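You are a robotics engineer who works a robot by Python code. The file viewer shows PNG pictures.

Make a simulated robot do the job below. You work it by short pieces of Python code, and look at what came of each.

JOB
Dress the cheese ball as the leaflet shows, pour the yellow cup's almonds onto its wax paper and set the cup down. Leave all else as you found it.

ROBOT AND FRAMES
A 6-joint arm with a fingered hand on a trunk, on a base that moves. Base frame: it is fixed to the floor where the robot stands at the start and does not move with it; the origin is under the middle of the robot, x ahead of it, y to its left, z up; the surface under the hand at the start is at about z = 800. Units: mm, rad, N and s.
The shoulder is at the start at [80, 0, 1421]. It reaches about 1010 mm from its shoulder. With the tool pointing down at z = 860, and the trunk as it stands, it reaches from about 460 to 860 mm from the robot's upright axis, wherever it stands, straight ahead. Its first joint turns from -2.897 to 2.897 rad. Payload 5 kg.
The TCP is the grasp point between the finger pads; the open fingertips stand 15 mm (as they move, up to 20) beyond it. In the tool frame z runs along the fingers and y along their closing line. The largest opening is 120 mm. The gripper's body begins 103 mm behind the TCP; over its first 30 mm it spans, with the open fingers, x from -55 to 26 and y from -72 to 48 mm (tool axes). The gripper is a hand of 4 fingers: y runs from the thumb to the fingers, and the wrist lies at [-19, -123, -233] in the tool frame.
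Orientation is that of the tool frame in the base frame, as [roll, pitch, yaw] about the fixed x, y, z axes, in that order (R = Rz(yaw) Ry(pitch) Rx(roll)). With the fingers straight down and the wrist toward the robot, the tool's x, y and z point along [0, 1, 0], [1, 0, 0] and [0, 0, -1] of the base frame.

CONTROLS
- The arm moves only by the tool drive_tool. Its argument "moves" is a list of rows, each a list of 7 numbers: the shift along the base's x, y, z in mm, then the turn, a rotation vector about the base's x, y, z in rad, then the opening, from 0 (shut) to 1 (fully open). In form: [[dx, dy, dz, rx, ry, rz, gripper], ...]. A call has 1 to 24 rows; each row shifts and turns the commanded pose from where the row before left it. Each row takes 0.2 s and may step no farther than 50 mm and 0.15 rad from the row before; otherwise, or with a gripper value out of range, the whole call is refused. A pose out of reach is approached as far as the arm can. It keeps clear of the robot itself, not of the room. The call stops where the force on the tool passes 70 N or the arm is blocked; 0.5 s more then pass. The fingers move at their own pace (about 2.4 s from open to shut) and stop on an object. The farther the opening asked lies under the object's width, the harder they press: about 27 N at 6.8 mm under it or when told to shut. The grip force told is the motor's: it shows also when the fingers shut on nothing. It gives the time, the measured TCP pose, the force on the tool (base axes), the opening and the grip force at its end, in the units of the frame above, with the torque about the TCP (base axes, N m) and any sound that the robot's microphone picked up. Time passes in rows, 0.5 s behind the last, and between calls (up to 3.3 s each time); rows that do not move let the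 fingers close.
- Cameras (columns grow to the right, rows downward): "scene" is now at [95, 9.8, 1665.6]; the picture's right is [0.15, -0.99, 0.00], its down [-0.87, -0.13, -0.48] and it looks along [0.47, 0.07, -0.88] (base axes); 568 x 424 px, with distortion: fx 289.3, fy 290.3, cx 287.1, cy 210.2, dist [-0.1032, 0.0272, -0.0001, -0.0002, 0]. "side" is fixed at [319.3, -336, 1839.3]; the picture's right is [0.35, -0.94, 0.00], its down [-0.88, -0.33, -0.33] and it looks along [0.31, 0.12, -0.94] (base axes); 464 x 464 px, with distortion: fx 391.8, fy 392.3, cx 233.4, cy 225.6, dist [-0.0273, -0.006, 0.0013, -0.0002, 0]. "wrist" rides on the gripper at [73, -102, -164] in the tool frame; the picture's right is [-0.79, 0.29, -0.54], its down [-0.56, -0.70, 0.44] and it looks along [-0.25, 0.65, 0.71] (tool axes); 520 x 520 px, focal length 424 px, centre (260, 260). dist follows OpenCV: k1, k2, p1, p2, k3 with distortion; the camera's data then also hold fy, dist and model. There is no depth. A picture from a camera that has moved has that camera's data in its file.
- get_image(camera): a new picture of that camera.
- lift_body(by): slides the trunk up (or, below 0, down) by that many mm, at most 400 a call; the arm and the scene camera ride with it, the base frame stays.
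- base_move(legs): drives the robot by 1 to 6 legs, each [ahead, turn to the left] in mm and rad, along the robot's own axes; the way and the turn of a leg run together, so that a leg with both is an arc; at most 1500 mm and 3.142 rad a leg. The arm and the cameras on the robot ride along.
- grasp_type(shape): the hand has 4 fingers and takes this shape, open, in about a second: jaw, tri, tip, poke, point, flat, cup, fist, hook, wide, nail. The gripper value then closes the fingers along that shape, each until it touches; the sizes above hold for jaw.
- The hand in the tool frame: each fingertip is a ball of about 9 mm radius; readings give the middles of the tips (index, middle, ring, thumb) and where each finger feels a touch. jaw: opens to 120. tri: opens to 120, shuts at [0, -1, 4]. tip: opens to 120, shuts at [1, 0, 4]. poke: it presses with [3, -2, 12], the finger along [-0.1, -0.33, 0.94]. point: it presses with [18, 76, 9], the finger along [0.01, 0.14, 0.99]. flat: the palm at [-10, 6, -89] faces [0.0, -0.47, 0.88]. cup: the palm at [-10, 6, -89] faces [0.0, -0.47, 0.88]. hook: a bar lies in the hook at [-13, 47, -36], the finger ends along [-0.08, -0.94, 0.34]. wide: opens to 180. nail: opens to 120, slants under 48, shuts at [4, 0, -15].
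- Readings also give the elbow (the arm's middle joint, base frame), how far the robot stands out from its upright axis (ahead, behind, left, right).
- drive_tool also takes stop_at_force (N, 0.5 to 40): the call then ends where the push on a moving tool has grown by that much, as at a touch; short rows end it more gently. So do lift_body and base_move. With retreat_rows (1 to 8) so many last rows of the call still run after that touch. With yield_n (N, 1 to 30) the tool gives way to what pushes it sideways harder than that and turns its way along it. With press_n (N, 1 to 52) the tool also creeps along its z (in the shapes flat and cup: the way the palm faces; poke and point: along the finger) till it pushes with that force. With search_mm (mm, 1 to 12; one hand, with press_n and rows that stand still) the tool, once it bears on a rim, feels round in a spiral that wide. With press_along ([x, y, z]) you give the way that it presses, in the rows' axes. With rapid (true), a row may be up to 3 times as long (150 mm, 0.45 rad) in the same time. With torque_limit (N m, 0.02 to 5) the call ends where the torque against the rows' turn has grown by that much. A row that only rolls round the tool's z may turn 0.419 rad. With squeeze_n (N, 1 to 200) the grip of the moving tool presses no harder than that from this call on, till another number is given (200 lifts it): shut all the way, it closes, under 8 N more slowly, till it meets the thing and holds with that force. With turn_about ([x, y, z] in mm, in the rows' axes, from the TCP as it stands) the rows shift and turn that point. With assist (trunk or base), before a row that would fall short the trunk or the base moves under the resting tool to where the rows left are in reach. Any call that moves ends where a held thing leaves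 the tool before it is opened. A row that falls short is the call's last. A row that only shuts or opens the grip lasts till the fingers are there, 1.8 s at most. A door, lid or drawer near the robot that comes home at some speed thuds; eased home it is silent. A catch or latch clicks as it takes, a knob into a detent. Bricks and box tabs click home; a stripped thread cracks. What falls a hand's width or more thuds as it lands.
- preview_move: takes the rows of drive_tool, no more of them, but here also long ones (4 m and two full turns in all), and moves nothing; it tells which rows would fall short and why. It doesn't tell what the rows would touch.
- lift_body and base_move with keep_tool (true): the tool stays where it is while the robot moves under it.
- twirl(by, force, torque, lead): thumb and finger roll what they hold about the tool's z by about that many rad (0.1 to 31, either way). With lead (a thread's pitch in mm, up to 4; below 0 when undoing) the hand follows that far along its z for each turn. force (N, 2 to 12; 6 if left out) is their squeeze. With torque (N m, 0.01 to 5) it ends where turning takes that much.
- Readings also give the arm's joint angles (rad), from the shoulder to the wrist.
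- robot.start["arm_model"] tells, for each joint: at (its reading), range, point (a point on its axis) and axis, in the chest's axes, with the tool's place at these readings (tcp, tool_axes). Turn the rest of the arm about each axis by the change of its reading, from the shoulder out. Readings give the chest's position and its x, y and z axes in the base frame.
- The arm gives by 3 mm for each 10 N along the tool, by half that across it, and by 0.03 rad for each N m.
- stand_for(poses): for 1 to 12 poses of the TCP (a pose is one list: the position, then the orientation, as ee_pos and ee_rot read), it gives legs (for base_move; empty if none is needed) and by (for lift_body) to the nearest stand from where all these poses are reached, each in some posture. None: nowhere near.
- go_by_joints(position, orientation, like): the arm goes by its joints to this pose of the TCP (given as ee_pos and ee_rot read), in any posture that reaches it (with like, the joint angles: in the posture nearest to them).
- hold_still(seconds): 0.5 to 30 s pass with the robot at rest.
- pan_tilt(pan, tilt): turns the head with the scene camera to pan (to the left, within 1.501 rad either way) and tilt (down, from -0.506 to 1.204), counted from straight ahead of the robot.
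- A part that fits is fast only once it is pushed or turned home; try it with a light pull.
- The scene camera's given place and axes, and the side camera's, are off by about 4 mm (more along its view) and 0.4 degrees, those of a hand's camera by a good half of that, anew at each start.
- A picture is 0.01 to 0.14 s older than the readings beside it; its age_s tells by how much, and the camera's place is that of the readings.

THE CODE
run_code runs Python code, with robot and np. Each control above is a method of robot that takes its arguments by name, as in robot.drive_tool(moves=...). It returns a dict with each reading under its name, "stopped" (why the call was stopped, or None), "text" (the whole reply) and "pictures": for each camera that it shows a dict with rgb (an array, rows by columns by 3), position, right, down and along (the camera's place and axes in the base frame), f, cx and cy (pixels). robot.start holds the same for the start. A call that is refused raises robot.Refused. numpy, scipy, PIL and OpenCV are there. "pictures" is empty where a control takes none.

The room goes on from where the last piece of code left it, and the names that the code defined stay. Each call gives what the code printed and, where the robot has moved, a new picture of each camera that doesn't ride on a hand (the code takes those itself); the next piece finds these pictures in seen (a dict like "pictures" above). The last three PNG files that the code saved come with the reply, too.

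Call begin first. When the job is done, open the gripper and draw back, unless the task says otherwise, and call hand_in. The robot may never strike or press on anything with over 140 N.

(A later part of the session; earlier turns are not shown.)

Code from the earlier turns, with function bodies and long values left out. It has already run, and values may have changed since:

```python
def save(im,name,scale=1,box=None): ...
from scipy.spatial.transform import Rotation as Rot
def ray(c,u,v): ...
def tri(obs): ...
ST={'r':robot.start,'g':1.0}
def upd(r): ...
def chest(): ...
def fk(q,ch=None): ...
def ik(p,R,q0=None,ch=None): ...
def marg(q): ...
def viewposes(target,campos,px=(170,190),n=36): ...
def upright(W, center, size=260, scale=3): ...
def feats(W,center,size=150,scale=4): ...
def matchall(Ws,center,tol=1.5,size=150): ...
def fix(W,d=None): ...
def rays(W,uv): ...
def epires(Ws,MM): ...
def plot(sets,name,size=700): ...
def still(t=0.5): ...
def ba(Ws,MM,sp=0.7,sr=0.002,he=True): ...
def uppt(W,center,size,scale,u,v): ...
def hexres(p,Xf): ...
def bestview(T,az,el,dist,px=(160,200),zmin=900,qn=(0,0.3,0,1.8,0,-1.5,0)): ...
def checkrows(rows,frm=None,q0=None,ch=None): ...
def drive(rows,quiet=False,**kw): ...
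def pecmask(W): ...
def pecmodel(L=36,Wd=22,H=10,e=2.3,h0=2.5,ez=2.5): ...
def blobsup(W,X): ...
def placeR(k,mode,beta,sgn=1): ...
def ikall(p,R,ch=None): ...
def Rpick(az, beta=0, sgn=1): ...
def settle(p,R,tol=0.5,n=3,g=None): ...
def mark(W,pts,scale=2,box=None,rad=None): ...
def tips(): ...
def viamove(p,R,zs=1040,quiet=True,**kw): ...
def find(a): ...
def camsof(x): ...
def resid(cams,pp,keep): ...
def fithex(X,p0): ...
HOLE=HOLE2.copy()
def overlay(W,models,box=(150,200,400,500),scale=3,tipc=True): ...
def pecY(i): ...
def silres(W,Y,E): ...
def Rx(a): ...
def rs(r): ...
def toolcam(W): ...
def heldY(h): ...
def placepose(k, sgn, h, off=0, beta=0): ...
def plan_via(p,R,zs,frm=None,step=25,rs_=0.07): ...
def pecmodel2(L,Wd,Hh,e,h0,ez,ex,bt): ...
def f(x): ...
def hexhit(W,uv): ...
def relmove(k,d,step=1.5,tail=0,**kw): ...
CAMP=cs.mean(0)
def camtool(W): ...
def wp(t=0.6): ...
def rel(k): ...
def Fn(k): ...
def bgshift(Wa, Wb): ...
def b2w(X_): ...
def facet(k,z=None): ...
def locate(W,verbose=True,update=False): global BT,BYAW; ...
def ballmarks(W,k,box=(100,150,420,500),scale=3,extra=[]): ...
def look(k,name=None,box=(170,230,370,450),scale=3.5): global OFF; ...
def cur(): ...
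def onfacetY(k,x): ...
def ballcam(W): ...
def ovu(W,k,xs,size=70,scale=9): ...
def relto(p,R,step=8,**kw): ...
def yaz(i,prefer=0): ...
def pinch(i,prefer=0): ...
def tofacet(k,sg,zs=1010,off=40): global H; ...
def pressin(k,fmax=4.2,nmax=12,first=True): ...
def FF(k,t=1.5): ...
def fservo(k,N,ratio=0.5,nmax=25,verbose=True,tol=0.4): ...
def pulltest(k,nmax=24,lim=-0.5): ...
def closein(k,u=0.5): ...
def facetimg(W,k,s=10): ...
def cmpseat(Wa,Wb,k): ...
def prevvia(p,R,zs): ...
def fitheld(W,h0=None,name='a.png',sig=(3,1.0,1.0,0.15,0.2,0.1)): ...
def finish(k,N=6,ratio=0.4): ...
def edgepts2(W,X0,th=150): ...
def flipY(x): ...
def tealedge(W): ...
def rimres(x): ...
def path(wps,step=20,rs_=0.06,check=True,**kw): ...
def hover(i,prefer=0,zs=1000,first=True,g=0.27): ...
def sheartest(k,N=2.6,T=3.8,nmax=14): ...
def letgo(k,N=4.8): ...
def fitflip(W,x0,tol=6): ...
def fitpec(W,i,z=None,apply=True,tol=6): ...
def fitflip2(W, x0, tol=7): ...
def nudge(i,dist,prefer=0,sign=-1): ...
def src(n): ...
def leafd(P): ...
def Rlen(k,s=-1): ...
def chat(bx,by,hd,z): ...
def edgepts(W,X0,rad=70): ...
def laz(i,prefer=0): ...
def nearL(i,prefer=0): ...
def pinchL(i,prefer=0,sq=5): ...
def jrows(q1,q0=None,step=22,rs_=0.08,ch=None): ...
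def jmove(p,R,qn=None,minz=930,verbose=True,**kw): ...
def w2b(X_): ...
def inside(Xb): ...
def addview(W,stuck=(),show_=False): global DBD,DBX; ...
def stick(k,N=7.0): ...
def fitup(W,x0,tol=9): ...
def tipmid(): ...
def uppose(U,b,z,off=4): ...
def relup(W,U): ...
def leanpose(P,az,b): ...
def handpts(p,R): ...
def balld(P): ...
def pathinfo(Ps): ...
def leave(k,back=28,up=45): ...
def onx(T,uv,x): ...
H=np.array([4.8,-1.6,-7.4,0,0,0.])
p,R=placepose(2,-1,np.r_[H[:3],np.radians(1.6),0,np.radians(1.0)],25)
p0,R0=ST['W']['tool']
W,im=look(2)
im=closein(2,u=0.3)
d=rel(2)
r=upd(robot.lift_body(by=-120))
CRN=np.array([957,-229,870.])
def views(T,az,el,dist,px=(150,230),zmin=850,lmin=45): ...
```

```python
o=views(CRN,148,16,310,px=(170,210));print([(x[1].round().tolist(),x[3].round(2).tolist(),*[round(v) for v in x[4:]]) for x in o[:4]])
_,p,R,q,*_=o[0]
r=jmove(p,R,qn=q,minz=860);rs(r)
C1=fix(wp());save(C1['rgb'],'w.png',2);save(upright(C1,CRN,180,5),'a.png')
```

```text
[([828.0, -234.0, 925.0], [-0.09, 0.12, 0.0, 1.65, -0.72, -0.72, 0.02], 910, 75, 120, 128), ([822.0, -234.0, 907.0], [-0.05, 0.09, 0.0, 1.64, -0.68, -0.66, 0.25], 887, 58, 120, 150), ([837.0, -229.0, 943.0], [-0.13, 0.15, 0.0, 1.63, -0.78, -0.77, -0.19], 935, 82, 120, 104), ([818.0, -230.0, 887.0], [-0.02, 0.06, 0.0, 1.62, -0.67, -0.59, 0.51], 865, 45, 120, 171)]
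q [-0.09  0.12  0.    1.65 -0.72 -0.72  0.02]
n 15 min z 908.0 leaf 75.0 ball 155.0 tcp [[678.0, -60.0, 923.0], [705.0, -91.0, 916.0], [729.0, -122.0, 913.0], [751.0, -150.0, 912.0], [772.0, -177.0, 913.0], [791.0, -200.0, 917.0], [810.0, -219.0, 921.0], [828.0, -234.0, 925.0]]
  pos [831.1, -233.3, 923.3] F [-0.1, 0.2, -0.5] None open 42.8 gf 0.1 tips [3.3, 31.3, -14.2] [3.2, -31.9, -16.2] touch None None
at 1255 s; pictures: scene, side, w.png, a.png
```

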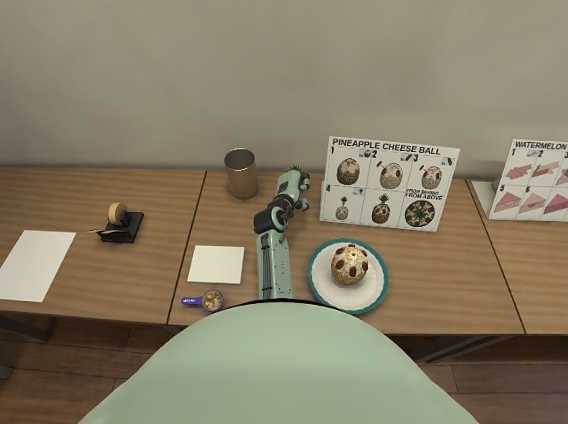

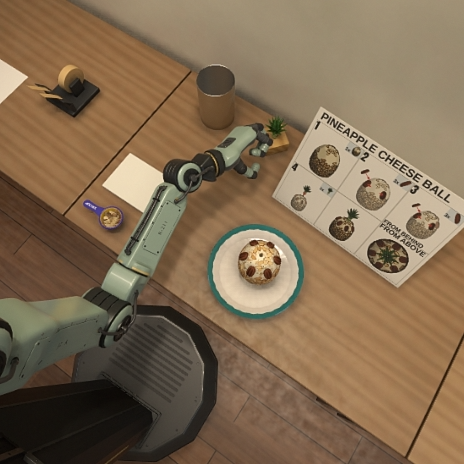

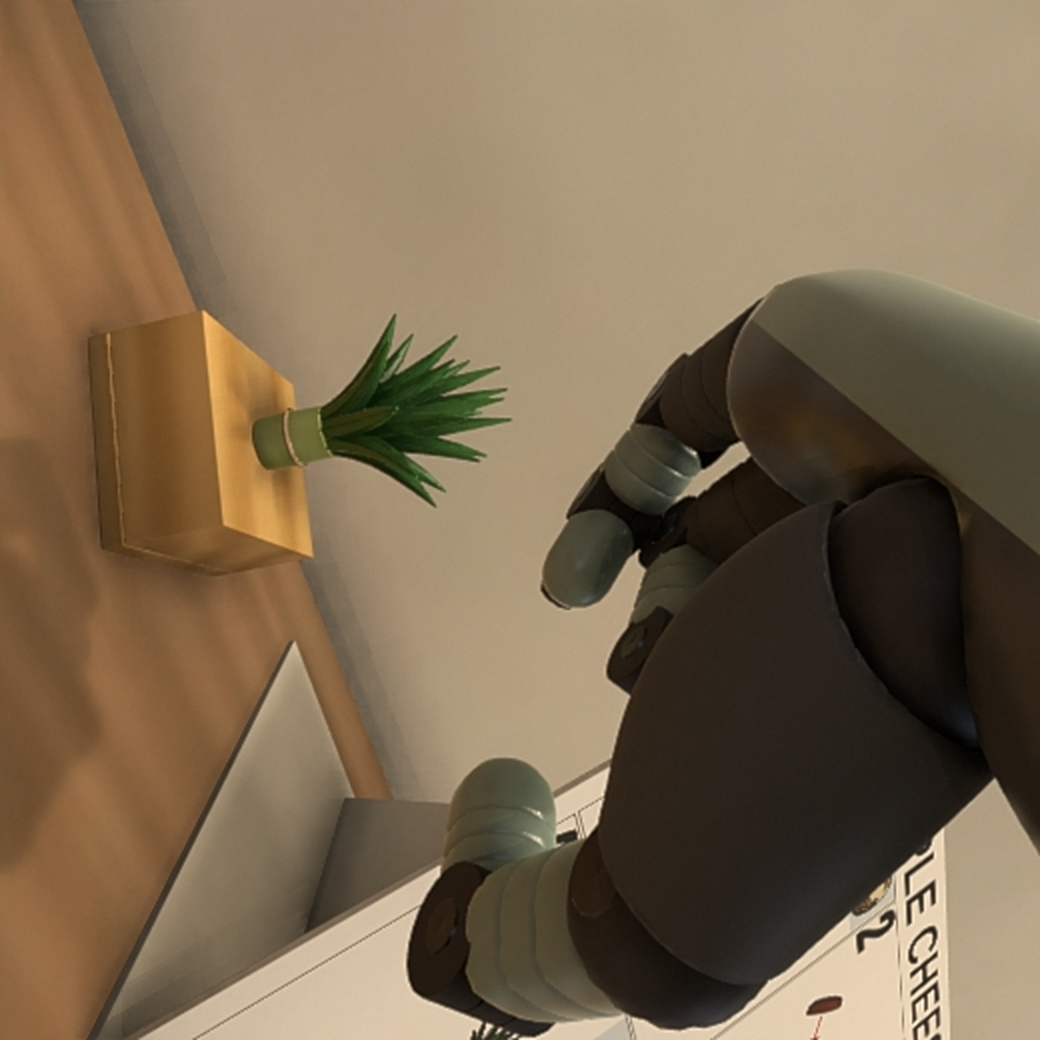

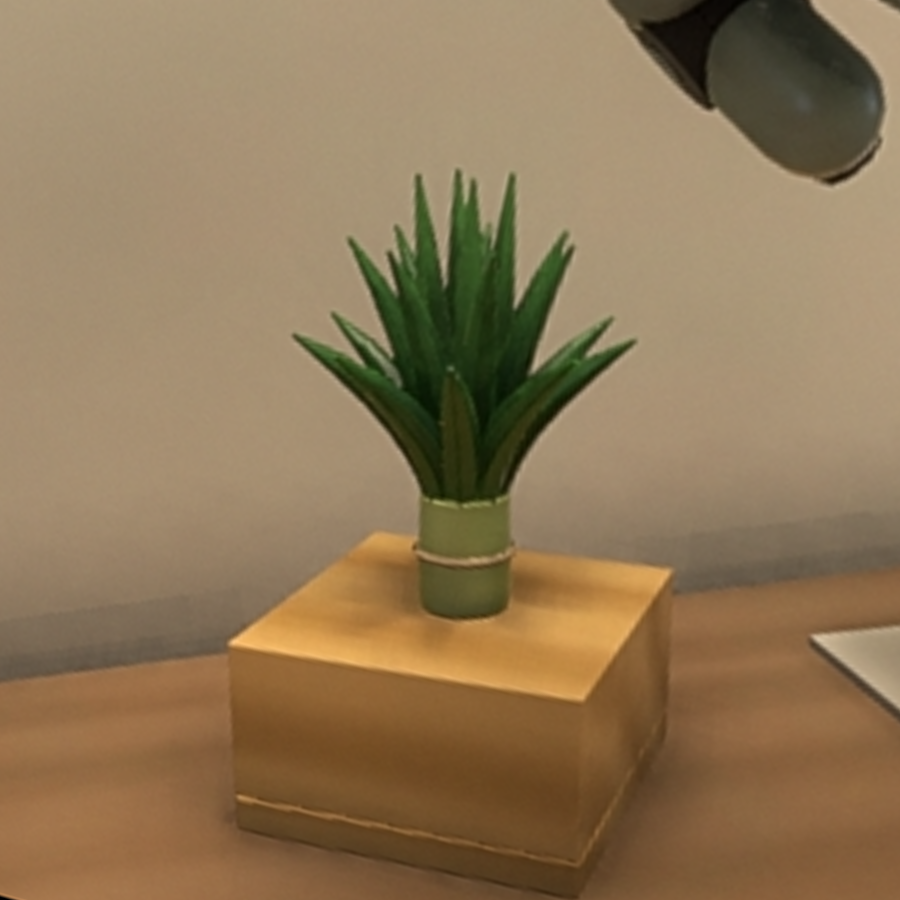

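```python
def Rside(psi,pitch,s=1):
    # s=1: +x side (camera) down
    z=np.array([np.cos(np.radians(psi))*np.cos(np.radians(pitch)),np.sin(np.radians(psi))*np.cos(np.radians(pitch)),-np.sin(np.radians(pitch))])
    y=s*np.array([-np.sin(np.radians(psi)),np.cos(np.radians(psi)),0]);return np.array([np.cross(y,z),y,z]).T
cp,cR=chest()
for psi in (-30,-45,-60):
    R=Rside(psi,27);p=np.array([957,-229,853.])-R@[0,0,4]
    for dz in (0,-80):
        print('crown',psi,dz,[(q.round(2).tolist(),round(marg(q),2)) for q in ikall(p,R,(cp+[0,0,dz],cR))],leafd(handpts(p,R)).min().round())
hole=b2w(HOLE);print(hole)
for psi in (-45,-75,-100,-120,-135):
    R=Rside(psi,27);p=hole+[0,0,12]-R@[0,0,4]
    for dz in (0,80):
        print('ball',psi,dz,[(q.round(2).tolist(),round(marg(q),2),fk(q,(cp+[0,0,dz],cR))[2][3].round().tolist()) for q in ikall(p,R,(cp+[0,0,dz],cR)) if abs(q[4])<1.7],leafd(handpts(p,R)).min().round())
o=views(CRN,115,30,300,px=(170,210));print([(x[1].round().tolist(),x[3].round(2).tolist(),*[round(v) for v in x[4:]]) for x in o[:4]])
```

```text
crown -30 0 [([0.16, 0.43, 0.0, 0.97, 1.13, -0.56, -2.55], 0.45), ([0.16, 0.43, 0.0, 0.97, -2.01, 0.56, 0.59], 0.85)] 48.0
crown -30 -80 [([0.16, 0.4, 0.0, 1.27, 0.83, -0.7, -2.18], 0.82), ([0.16, 0.4, 0.0, 1.27, -2.31, 0.7, 0.96], 0.55)] 48.0
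crown -45 0 [([0.05, 0.39, 0.0, 1.04, 0.58, -0.28, -1.9], 1.0), ([0.05, 0.39, 0.0, 1.04, -2.56, 0.28, 1.25], 0.3)] 73.0
crown -45 -80 [([0.05, 0.36, 0.0, 1.32, 0.31, -0.51, -1.61], 1.24), ([0.05, 0.36, 0.0, 1.32, -2.83, 0.51, 1.53], 0.03)] 73.0
crown -60 0 [([-0.07, 0.43, 0.0, 0.98, -0.76, -0.29, -0.46], 0.94), ([-0.07, 0.43, 0.0, 0.98, 2.38, 0.29, 2.68], 0.32)] 89.0
crown -60 -80 [([-0.07, 0.39, 0.0, 1.27, -0.42, -0.51, -0.83], 1.24), ([-0.07, 0.39, 0.0, 1.27, 2.72, 0.51, 2.32], 0.14)] 89.0
[ 570.72 -313.12  933.37]
ball -45 0 [([0.85, -0.33, 0.0, 2.14, 1.02, -1.13, -2.36], 0.43, [172.0, 38.0, 1028.0])] 226.0
ball -45 80 [([0.85, -0.33, 0.0, 1.91, 1.13, -1.02, -2.6], 0.41, [172.0, 38.0, 1108.0])] 226.0
ball -75 0 [([0.32, -0.43, 0.0, 2.2, -0.14, -0.58, -1.13], 0.36, [105.0, 21.0, 1039.0])] 200.0
ball -75 80 [([0.32, -0.42, 0.0, 1.97, -0.22, -0.35, -1.03], 0.6, [106.0, 20.0, 1118.0])] 200.0
ball -100 0 [([-0.02, -0.27, 0.0, 2.09, -0.96, -1.06, -0.26], 0.47, [151.0, -34.0, 1022.0])] 179.0
ball -100 80 [([-0.02, -0.27, 0.0, 1.86, -1.09, -0.93, -0.02], 0.7, [149.0, -33.0, 1103.0])] 179.0
ball -120 0 [([-0.11, -0.07, 0.0, 1.92, -1.14, -1.43, -0.06], 0.58, [229.0, -47.0, 1016.0])] 166.0
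ball -120 80 [([-0.11, -0.08, 0.0, 1.69, -1.18, -1.34, 0.16], 0.67, [226.0, -46.0, 1096.0])] 166.0
ball -135 0 [([-0.11, 0.08, 0.0, 1.75, -1.21, -1.65, 0.06], 0.35, [290.0, -52.0, 1022.0])] 160.0
ball -135 80 [([-0.11, 0.07, 0.0, 1.52, -1.2, -1.57, 0.28], 0.44, [288.0, -52.0, 1102.0])] 160.0
[([871.0, -191.0, 962.0], [-0.28, 0.61, 0.0, 1.14, -0.95, -1.43, 0.19], 965, 106, 112, 98), ([858.0, -187.0, 947.0], [-0.27, 0.53, 0.0, 1.24, -0.93, -1.43, 0.42], 947, 93, 112, 94), ([850.0, -180.0, 930.0], [-0.27, 0.47, 0.0, 1.31, -0.91, -1.42, 0.68], 926, 87, 112, 116), ([847.0, -171.0, 913.0], [-0.28, 0.42, 0.0, 1.35, -0.91, -1.4, 0.95], 907, 88, 112, 118)]
at 1255 s; pictures: none, as the robot has not moved
```

```python
_,p,R,q,*_=o[1]
r=jmove(p,R,qn=q,minz=880);rs(r)
C2=fix(wp());save(C2['rgb'],'w.png',2)
CC=np.array([957,-229,855.])
save(np.hstack([upright(C1,CC,80,10),upright(C2,CC,80,10)]),'a.png')
```

```text
q [-0.27  0.53  0.    1.24 -0.93 -1.43  0.42]
n 9 min z 907.0 leaf 68.0 ball 165.0 tcp [[830.0, -235.0, 924.0], [837.0, -232.0, 919.0], [844.0, -229.0, 916.0], [849.0, -225.0, 915.0], [853.0, -220.0, 917.0], [856.0, -213.0, 921.0], [858.0, -205.0, 928.0], [859.0, -197.0, 936.0], [858.0, -187.0, 947.0]]
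  pos [857.7, -185.5, 948.5] F [0.1, 0.5, 0.5] None open 42.8 gf 0.0 tips [3.3, 31.3, -14.2] [3.2, -31.9, -16.2] touch None None
at 1257 s; pictures: scene, side, w.png, a.png
```

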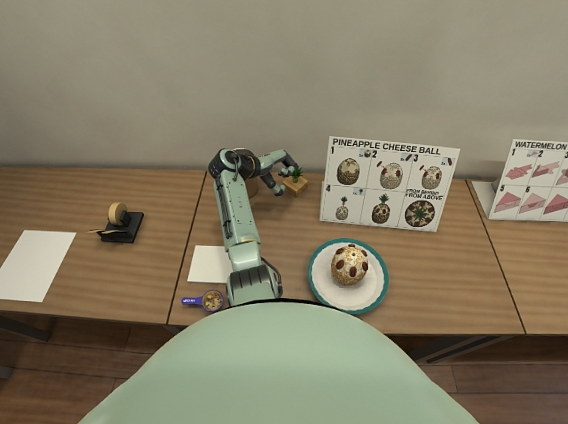

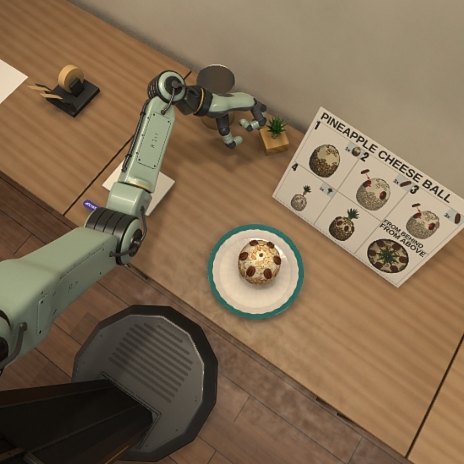

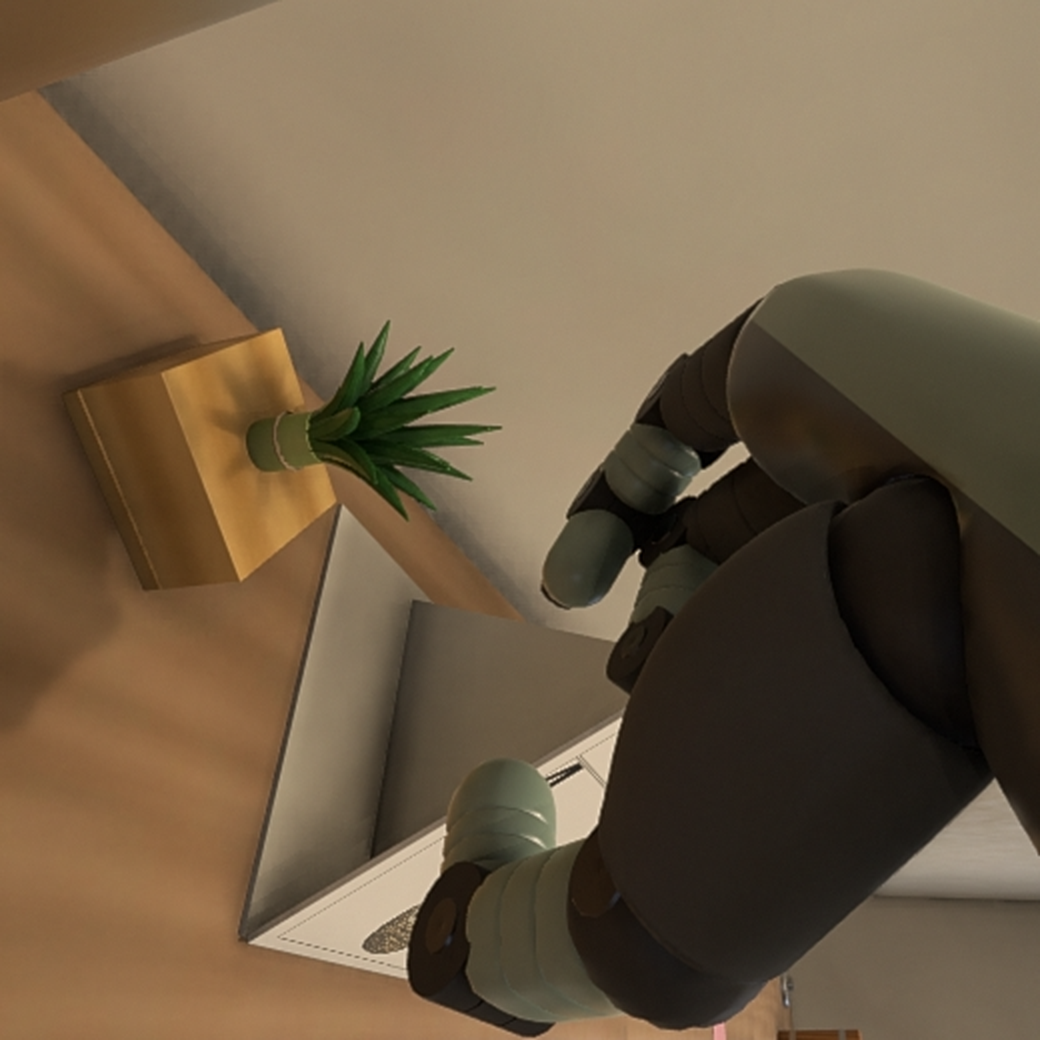

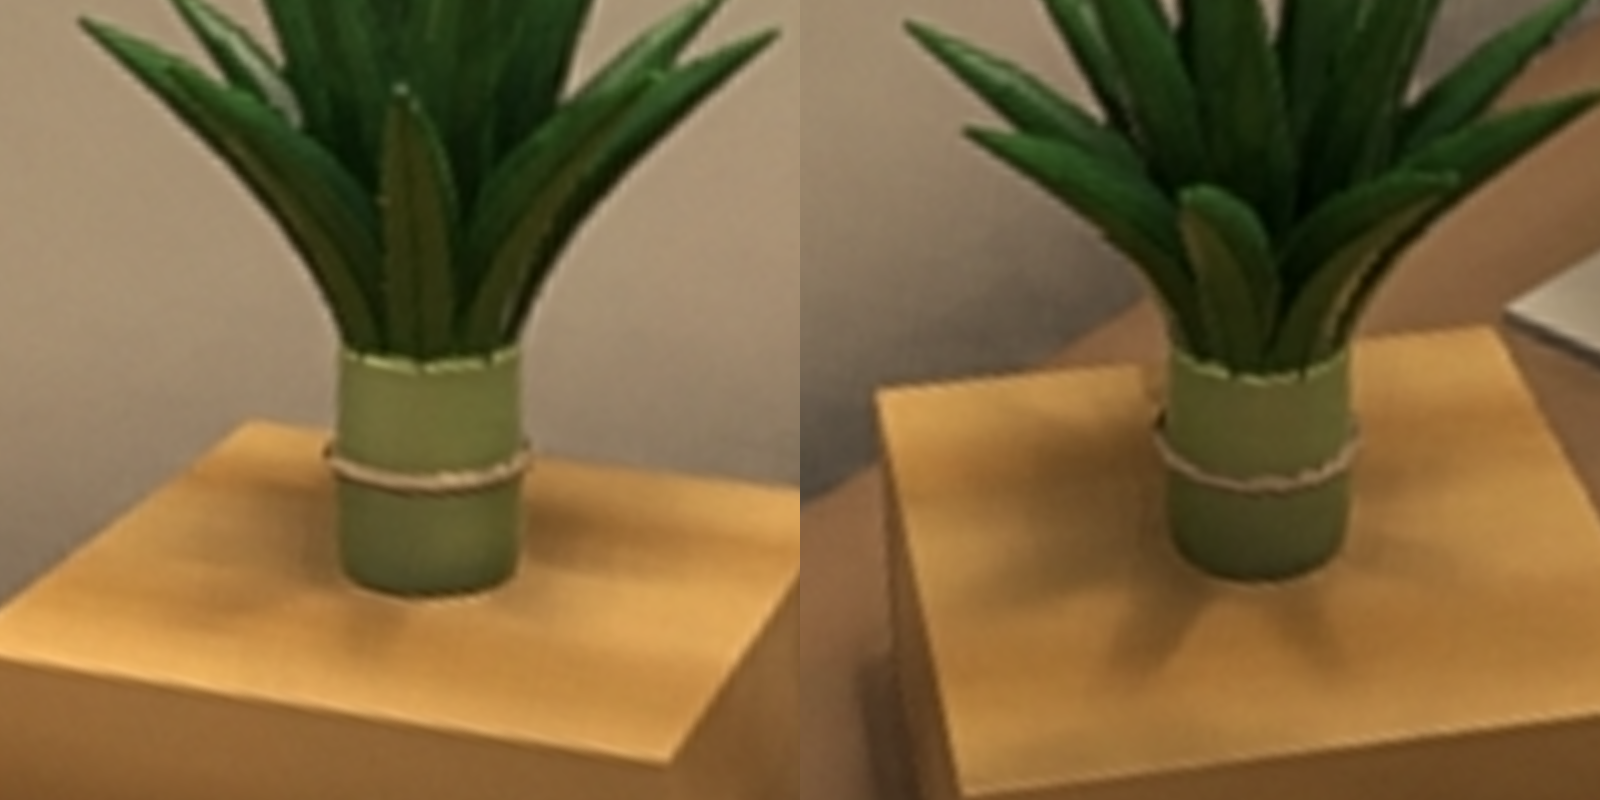

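```python
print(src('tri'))
for nm,a,b in (('ring',(430,455),(460,437)),('bot',(430,566),(460,535)),('top',(430,342),(460,335)),('corner far',(250,420),(78,392))):
    print(nm,tri([uppt(C1,CC,80,10,*a),uppt(C2,CC,80,10,*b)]))
```

```text
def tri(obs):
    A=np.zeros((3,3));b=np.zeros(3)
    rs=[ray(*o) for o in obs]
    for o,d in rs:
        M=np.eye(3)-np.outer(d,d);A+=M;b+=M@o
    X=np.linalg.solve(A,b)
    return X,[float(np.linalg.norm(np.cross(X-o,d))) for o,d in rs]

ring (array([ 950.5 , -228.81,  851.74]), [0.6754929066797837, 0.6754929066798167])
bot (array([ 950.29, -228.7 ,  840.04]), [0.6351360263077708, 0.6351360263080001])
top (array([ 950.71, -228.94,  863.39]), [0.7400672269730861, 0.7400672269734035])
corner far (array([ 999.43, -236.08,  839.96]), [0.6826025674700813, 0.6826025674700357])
at 1257 s; pictures: none, as the robot has not moved
```

```python
CK=np.array([950.5,-228.8,852.5]);PSI=-52;R=Rside(PSI,27);hz=np.array([np.cos(np.radians(PSI)),np.sin(np.radians(PSI)),0])
pg=CK-R@np.array([0.7,-1.0,4.0])
q,e=ik(pg-hz*125+[0,0,100],R,[0,0.3,0,1.4,0,-0.6,-1.2]);print(q,e)
r=jmove(pg-hz*125+[0,0,100],R,qn=q,minz=880);rs(r)
assert cur()[0][2]>945
r=upd(robot.lift_body(by=-60));print(chest()[0],r['ee_pos'])
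r=upd(robot.grasp_type(shape='tip'));ST['g']=1.0
r=drive([[0,0,0,0,0,0,0.36]],True);rs(r)
r=path([(pg-hz*50+[0,0,12],R)],step=12,stop_at_force=3);rs(r);print(r['joint angles'])
C3=fix(wp());save(mark(C3,[CK,*tips()[[0,3]]],2,None,9),'w.png');save(upright(C3,CC,100,8),'a.png')
```

```text
[-0.2   0.14  0.    1.7  -0.31 -0.66 -0.95] 1.6016379418362775e-12
q [-0.2   0.14  0.    1.7  -0.31 -0.66 -0.95]
n 21 min z 919.0 leaf 95.0 ball 235.0 tcp [[859.0, -185.0, 949.0], [863.0, -178.0, 932.0], [867.0, -170.0, 921.0], [870.0, -162.0, 916.0], [874.0, -152.0, 918.0], [875.0, -142.0, 926.0], [875.0, -133.0, 941.0]]
  pos [870.1, -126.9, 954.0] F [-1.1, 0.9, 0.3] None open 42.8 gf 0.0 tips [3.3, 31.3, -14.2] [3.2, -31.9, -16.2] touch None None 
[ 140.8  -28.7 1365.9] [870.5, -127.9, 894.9]
  pos [869.6, -128.6, 893.0] F [-0.1, -0.8, -0.6] [-0.09, -0.09, -0.1] open 43.5 gf 0.1 tips [0.0, 30.3, 5.4] [-0.1, -32.0, 4.2] touch None None 
  pos [918.2, -184.5, 867.5] F [-1.2, 0.3, -0.3] None open 43.9 gf 0.0 tips [0.6, 30.9, 5.1] [-0.6, -32.3, 2.2] touch None None 
[-0.079, 0.26, 0.0, 1.454, -0.166, -0.522, -1.096]
at 1270 s; pictures: scene, side, w.png, a.png
```

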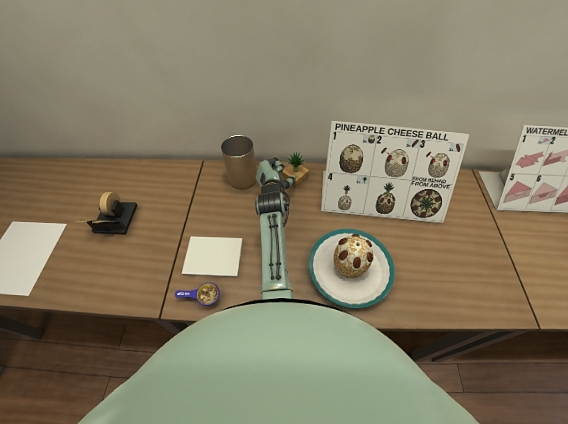

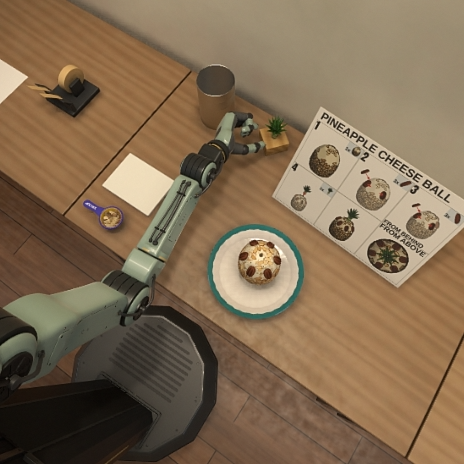

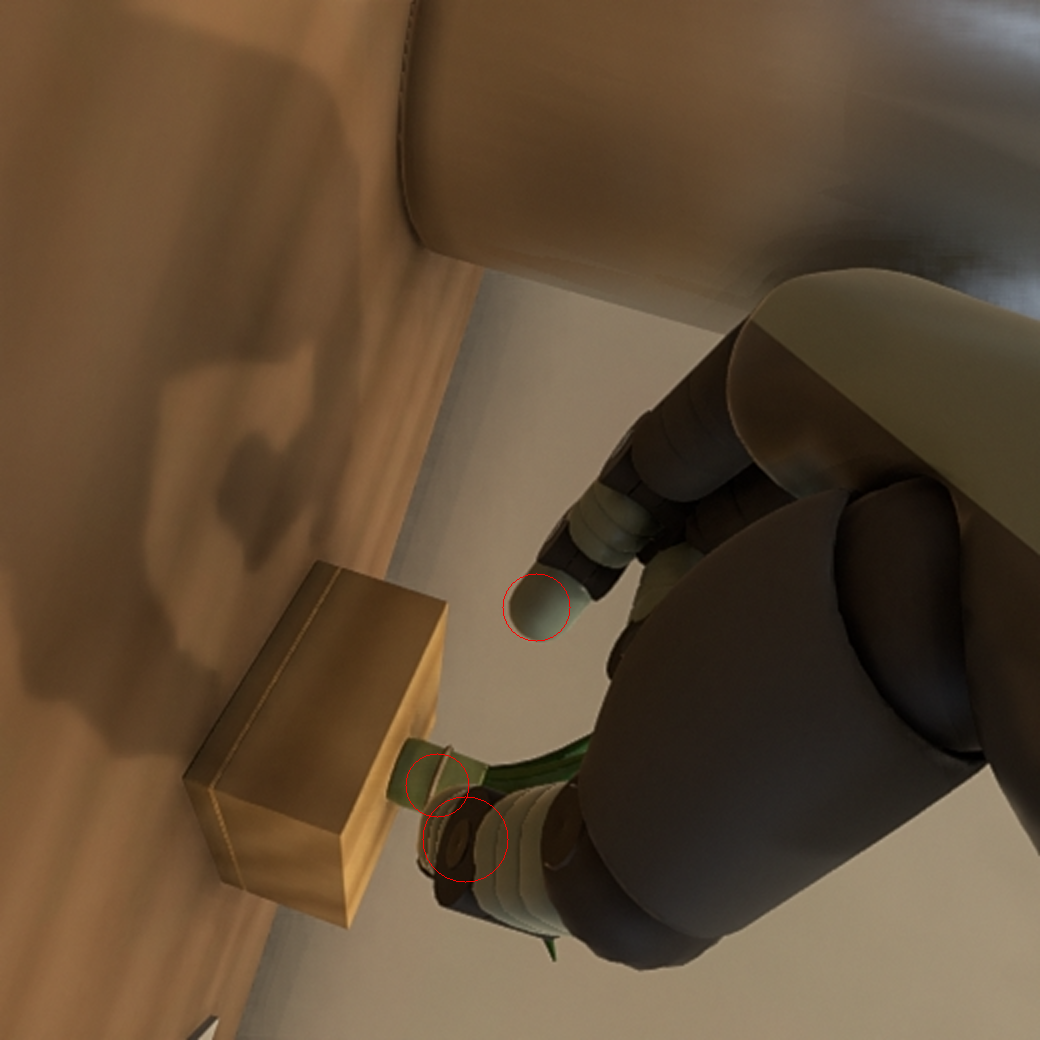

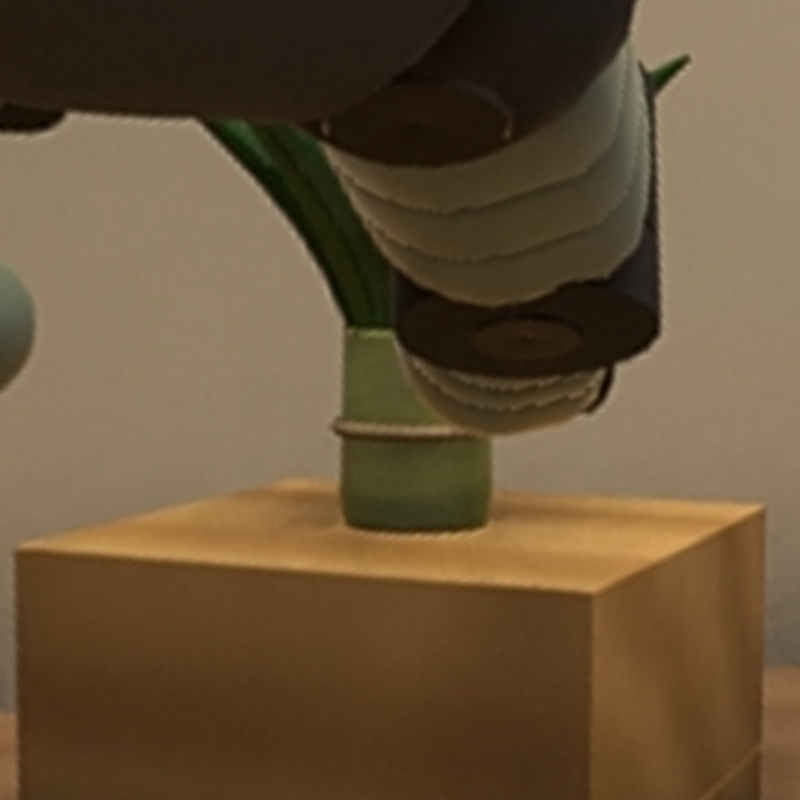

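```python
obs=[uppt(C1,CC,80,10,430,455),uppt(C2,CC,80,10,460,437),uppt(C3,CC,100,8,417,425)]
print(tri(obs),tri([obs[0],obs[2]]),tri(obs[1:]))
CK=tri(obs)[0]+[0,0,0.8]
pg=CK-R@np.array([0.7,-1.0,4.0])
relto(pg-hz*22+[0,0,4],R,step=6,stop_at_force=2.5)
C4=fix(wp());save(mark(C4,[CK,*tips()[[0,3]]],3,(130,230,400,500),9),'w.png');save(upright(C4,CC,100,8),'a.png')
```

```text
(array([ 949.99, -227.92,  852.32]), [0.8310837263387476, 0.7162326541676616, 0.43011137747921085]) (array([ 946.37, -225.58,  852.94]), [0.1261874769371781, 0.12618747693716023]) (array([ 950.09, -227.84,  852.78]), [0.39556009700335976, 0.39556009700329064])
at 1273 s; pictures: scene, side, w.png, a.png
```

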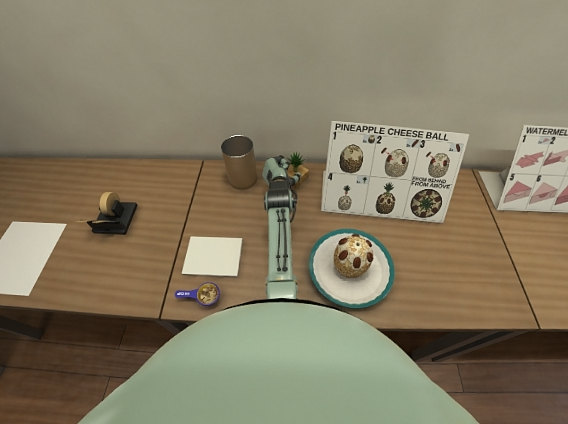

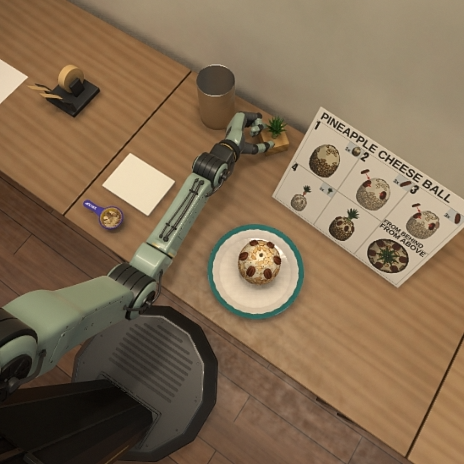

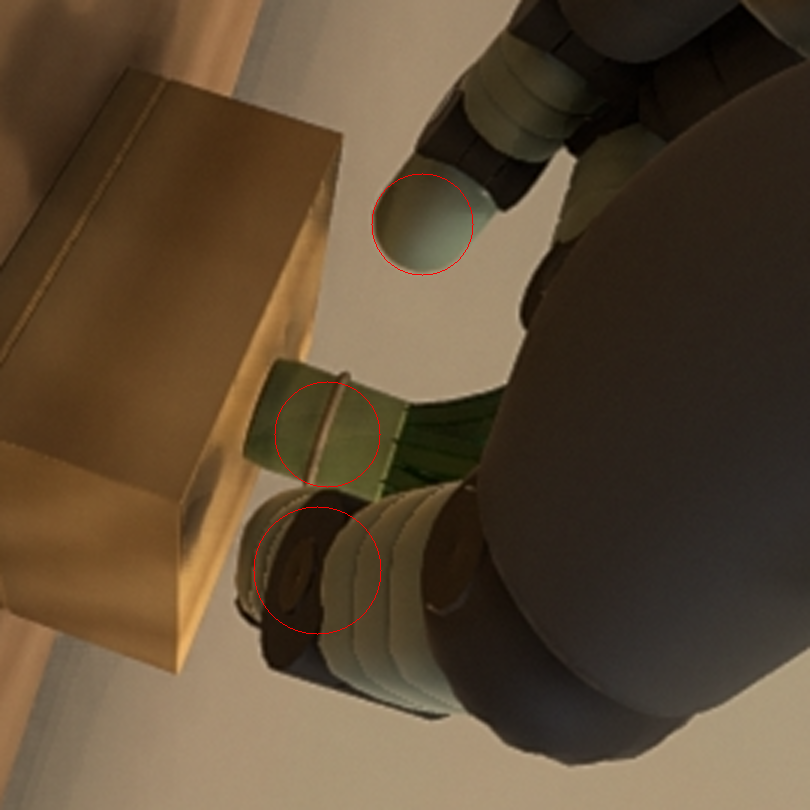

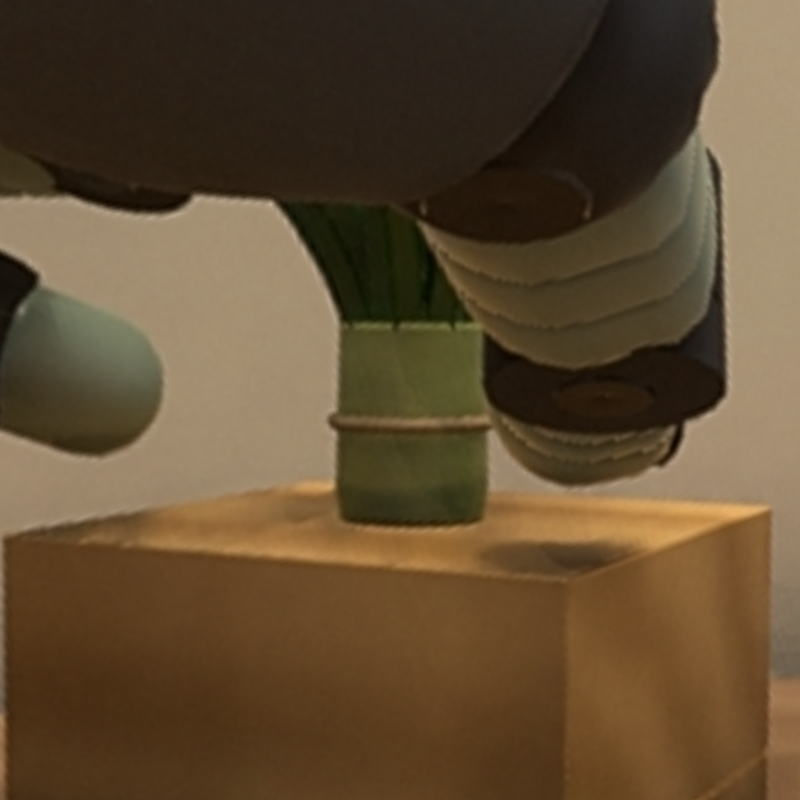

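```python
def onray(ob,X):
    o,d=ray(*ob);return o+d*((X-o)@d)
Xr=onray(uppt(C4,CC,100,8,413,420),CK-[0,0,0.8]);print(Xr)
pg=Xr+[0,0,1.0]-R@np.array([1.0,-1.3,4.3])
r=relto(pg,R,step=4,stop_at_force=2.5);rs(r)
C5=fix(wp());save(mark(C5,[Xr,*tips()[[0,3]]],3,(130,230,400,500),9),'w.png');save(upright(C5,CC,100,8),'a.png');rs(ST['r'])
p_,R_=C5['tool'];print(R_.T@(Xr-p_))
```

```text
[ 950.24 -227.5   852.93]
  pos [948.1, -226.6, 855.3] F [-0.9, 0.9, 0.9] None open 43.9 gf 0.1 tips [0.6, 30.9, 5.1] [-0.6, -32.3, 2.2] touch [None, None, [-32.8, 0.8, -35.9], None] None 
  pos [948.1, -226.6, 855.1] F [0.4, -0.7, 0.8] [-0.51, 1.04, 0.87] open 44.2 gf 0.1 tips [0.6, 30.9, 5.1] [-0.6, -32.3, 2.2] touch [None, None, [-33.4, 1.3, -36.3], None] None 
[1.21 0.85 3.85]
at 1275 s; pictures: scene, side, w.png, a.png
```

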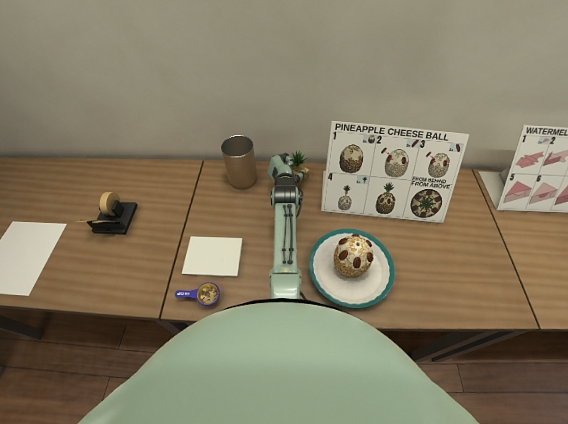

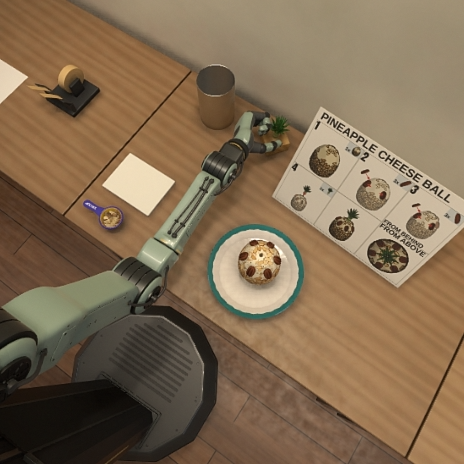

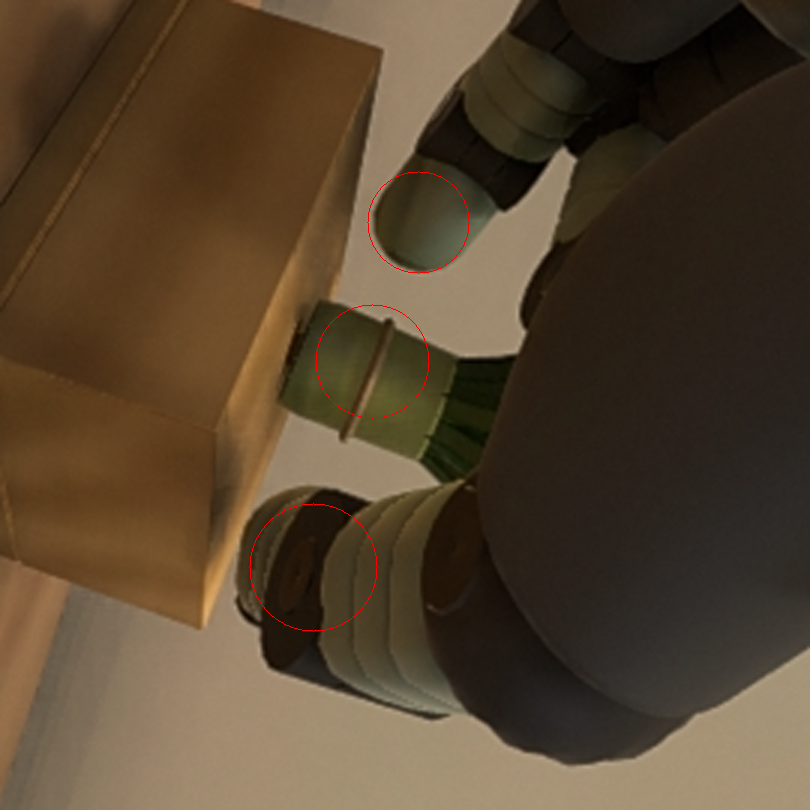

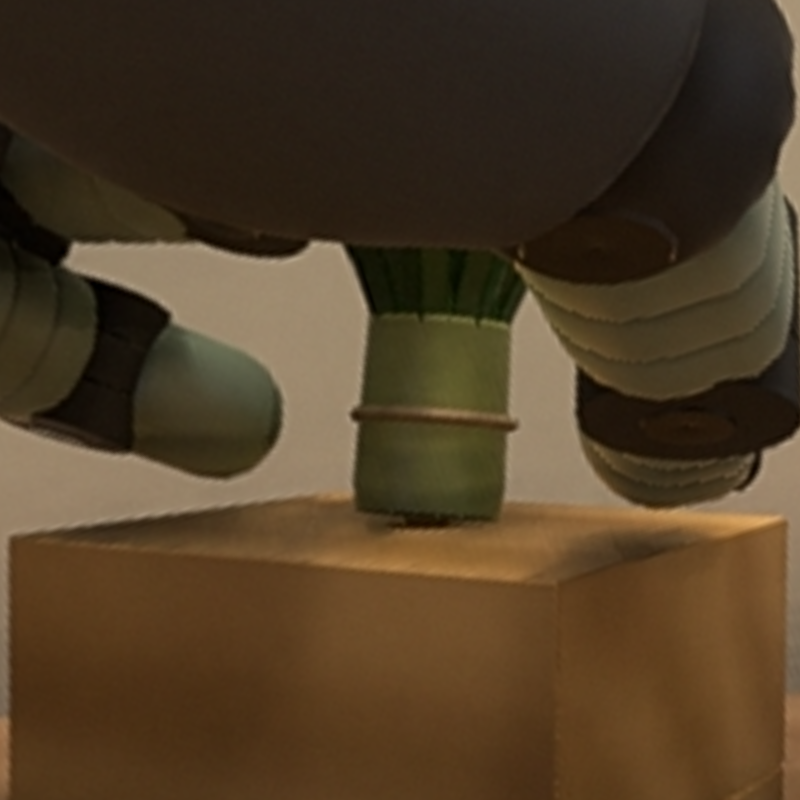

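```python
r=drive([[*map(float,-hz*3),0,0,0,ST['g']]]*6,True);rs(r)
C6=fix(wp());
R=Rside(PSI,19)
pg=Xr+[0,0,1.0]-R@np.array([1.0,-1.3,4.3])
print('cam',pg+R@CAMP,ik(pg,R))
r=relto(pg-hz*16+[0,0,3],R,step=4,stop_at_force=2.5);rs(r)
C7=fix(wp());save(np.hstack([upright(c_,CC,100,7) for c_ in (C4,C6)]),'a.png');save(upright(C7,CC,100,8),'b.png')
save(seen['side']['rgb'],'c.png',5,(190,100,310,200))
```

```text
pos [937.9, -212.0, 853.5] F [-0.9, -0.7, 0.4] None open 44.2 gf 0.0 tips [0.6, 30.9, 5.1] [-0.6, -32.3, 2.2] touch None None 
cam [ 758.3  -145.31  840.44] (array([-0.03,  0.33,  0.  ,  1.23, -0.25, -0.26, -1.11]), np.float64(2.598553325490214e-12))
  pos [939.1, -211.7, 861.0] F [-0.5, 0.1, -0.3] None open 44.2 gf 0.1 tips [0.6, 30.9, 5.1] [-0.6, -32.3, 2.2] touch None None
at 1279 s; pictures: scene, side, a.png, b.png, c.png
```

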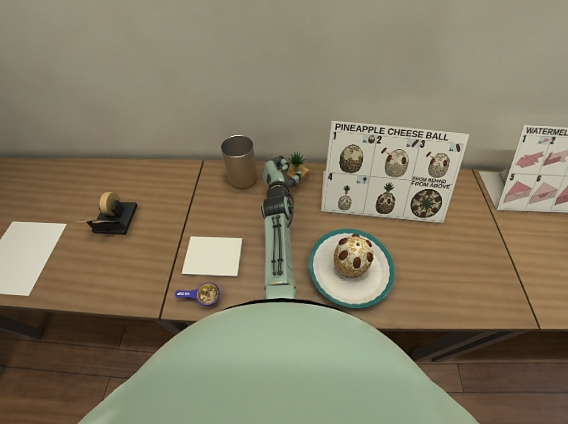

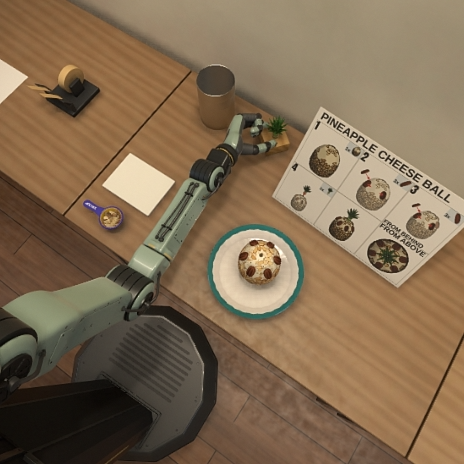

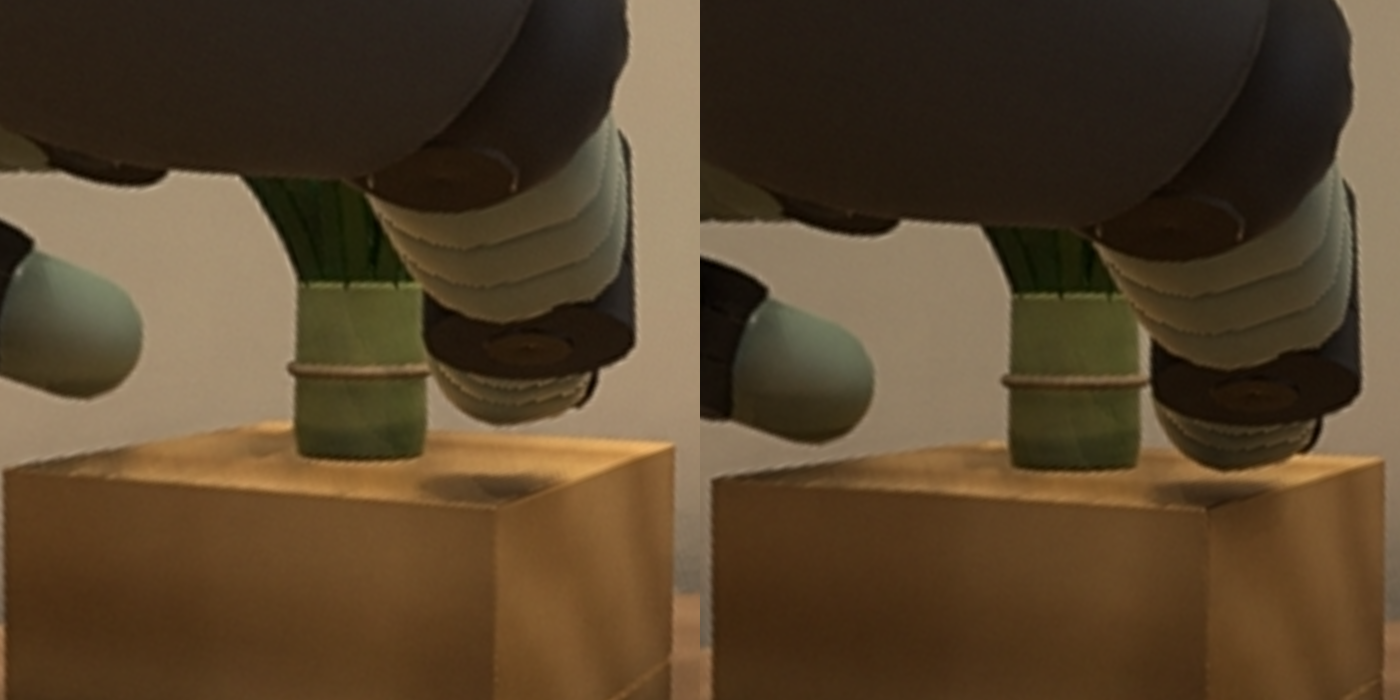

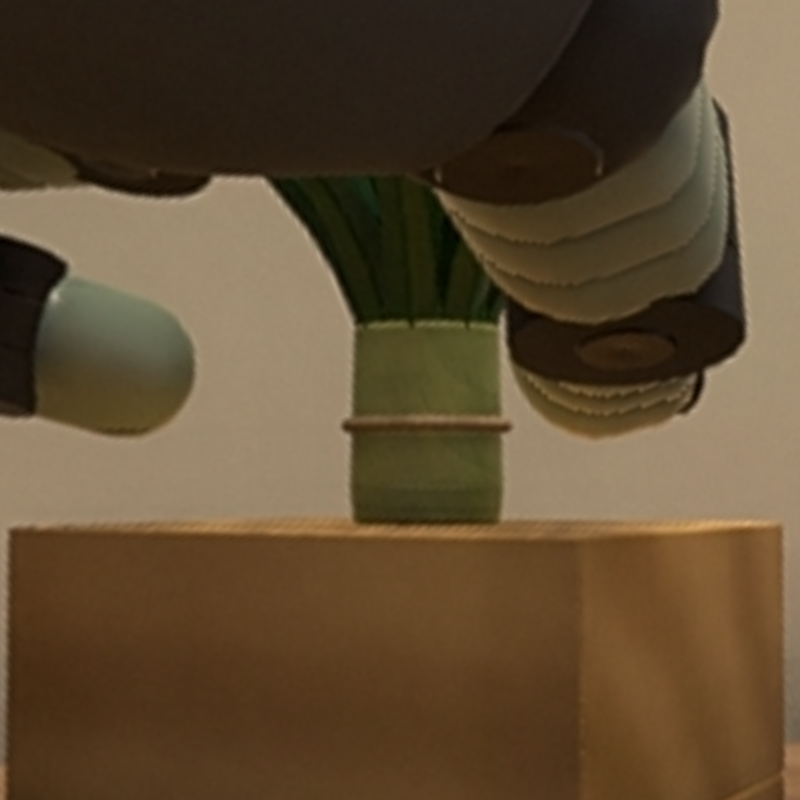

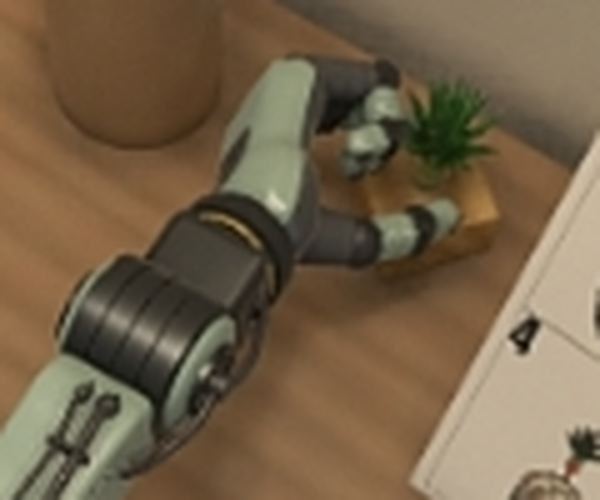

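```python
Xr2=onray(uppt(C7,CC,100,8,427,425),Xr+hz*3.4);print(Xr2)
R=Rside(PSI,18)
pg=Xr2+[0,0,0.8]-R@np.array([1.0,-1.3,4.6])
r=relto(pg-hz*7,R,step=3,stop_at_force=2.0);rs(r)
C8=fix(wp());rs(ST['r']);p_,R_=C8['tool'];print(R_.T@(Xr2-p_))
save(upright(C8,CC,100,8),'a.png')
```

```text
[ 952.25 -230.43  851.76]
  pos [946.9, -222.2, 854.3] F [1.2, 0.0, -0.6] None open 44.2 gf 0.1 tips [0.6, 30.9, 5.1] [-0.6, -32.3, 2.2] touch None None 
  pos [946.9, -222.0, 854.3] F [0.1, -0.2, 0.1] [0.27, 0.4, 0.17] open 44.2 gf 0.1 tips [0.6, 30.9, 5.1] [-0.6, -32.3, 2.2] touch None None 
[-0.09 -1.34 10.99]
at 1281 s; pictures: scene, side, a.png
```

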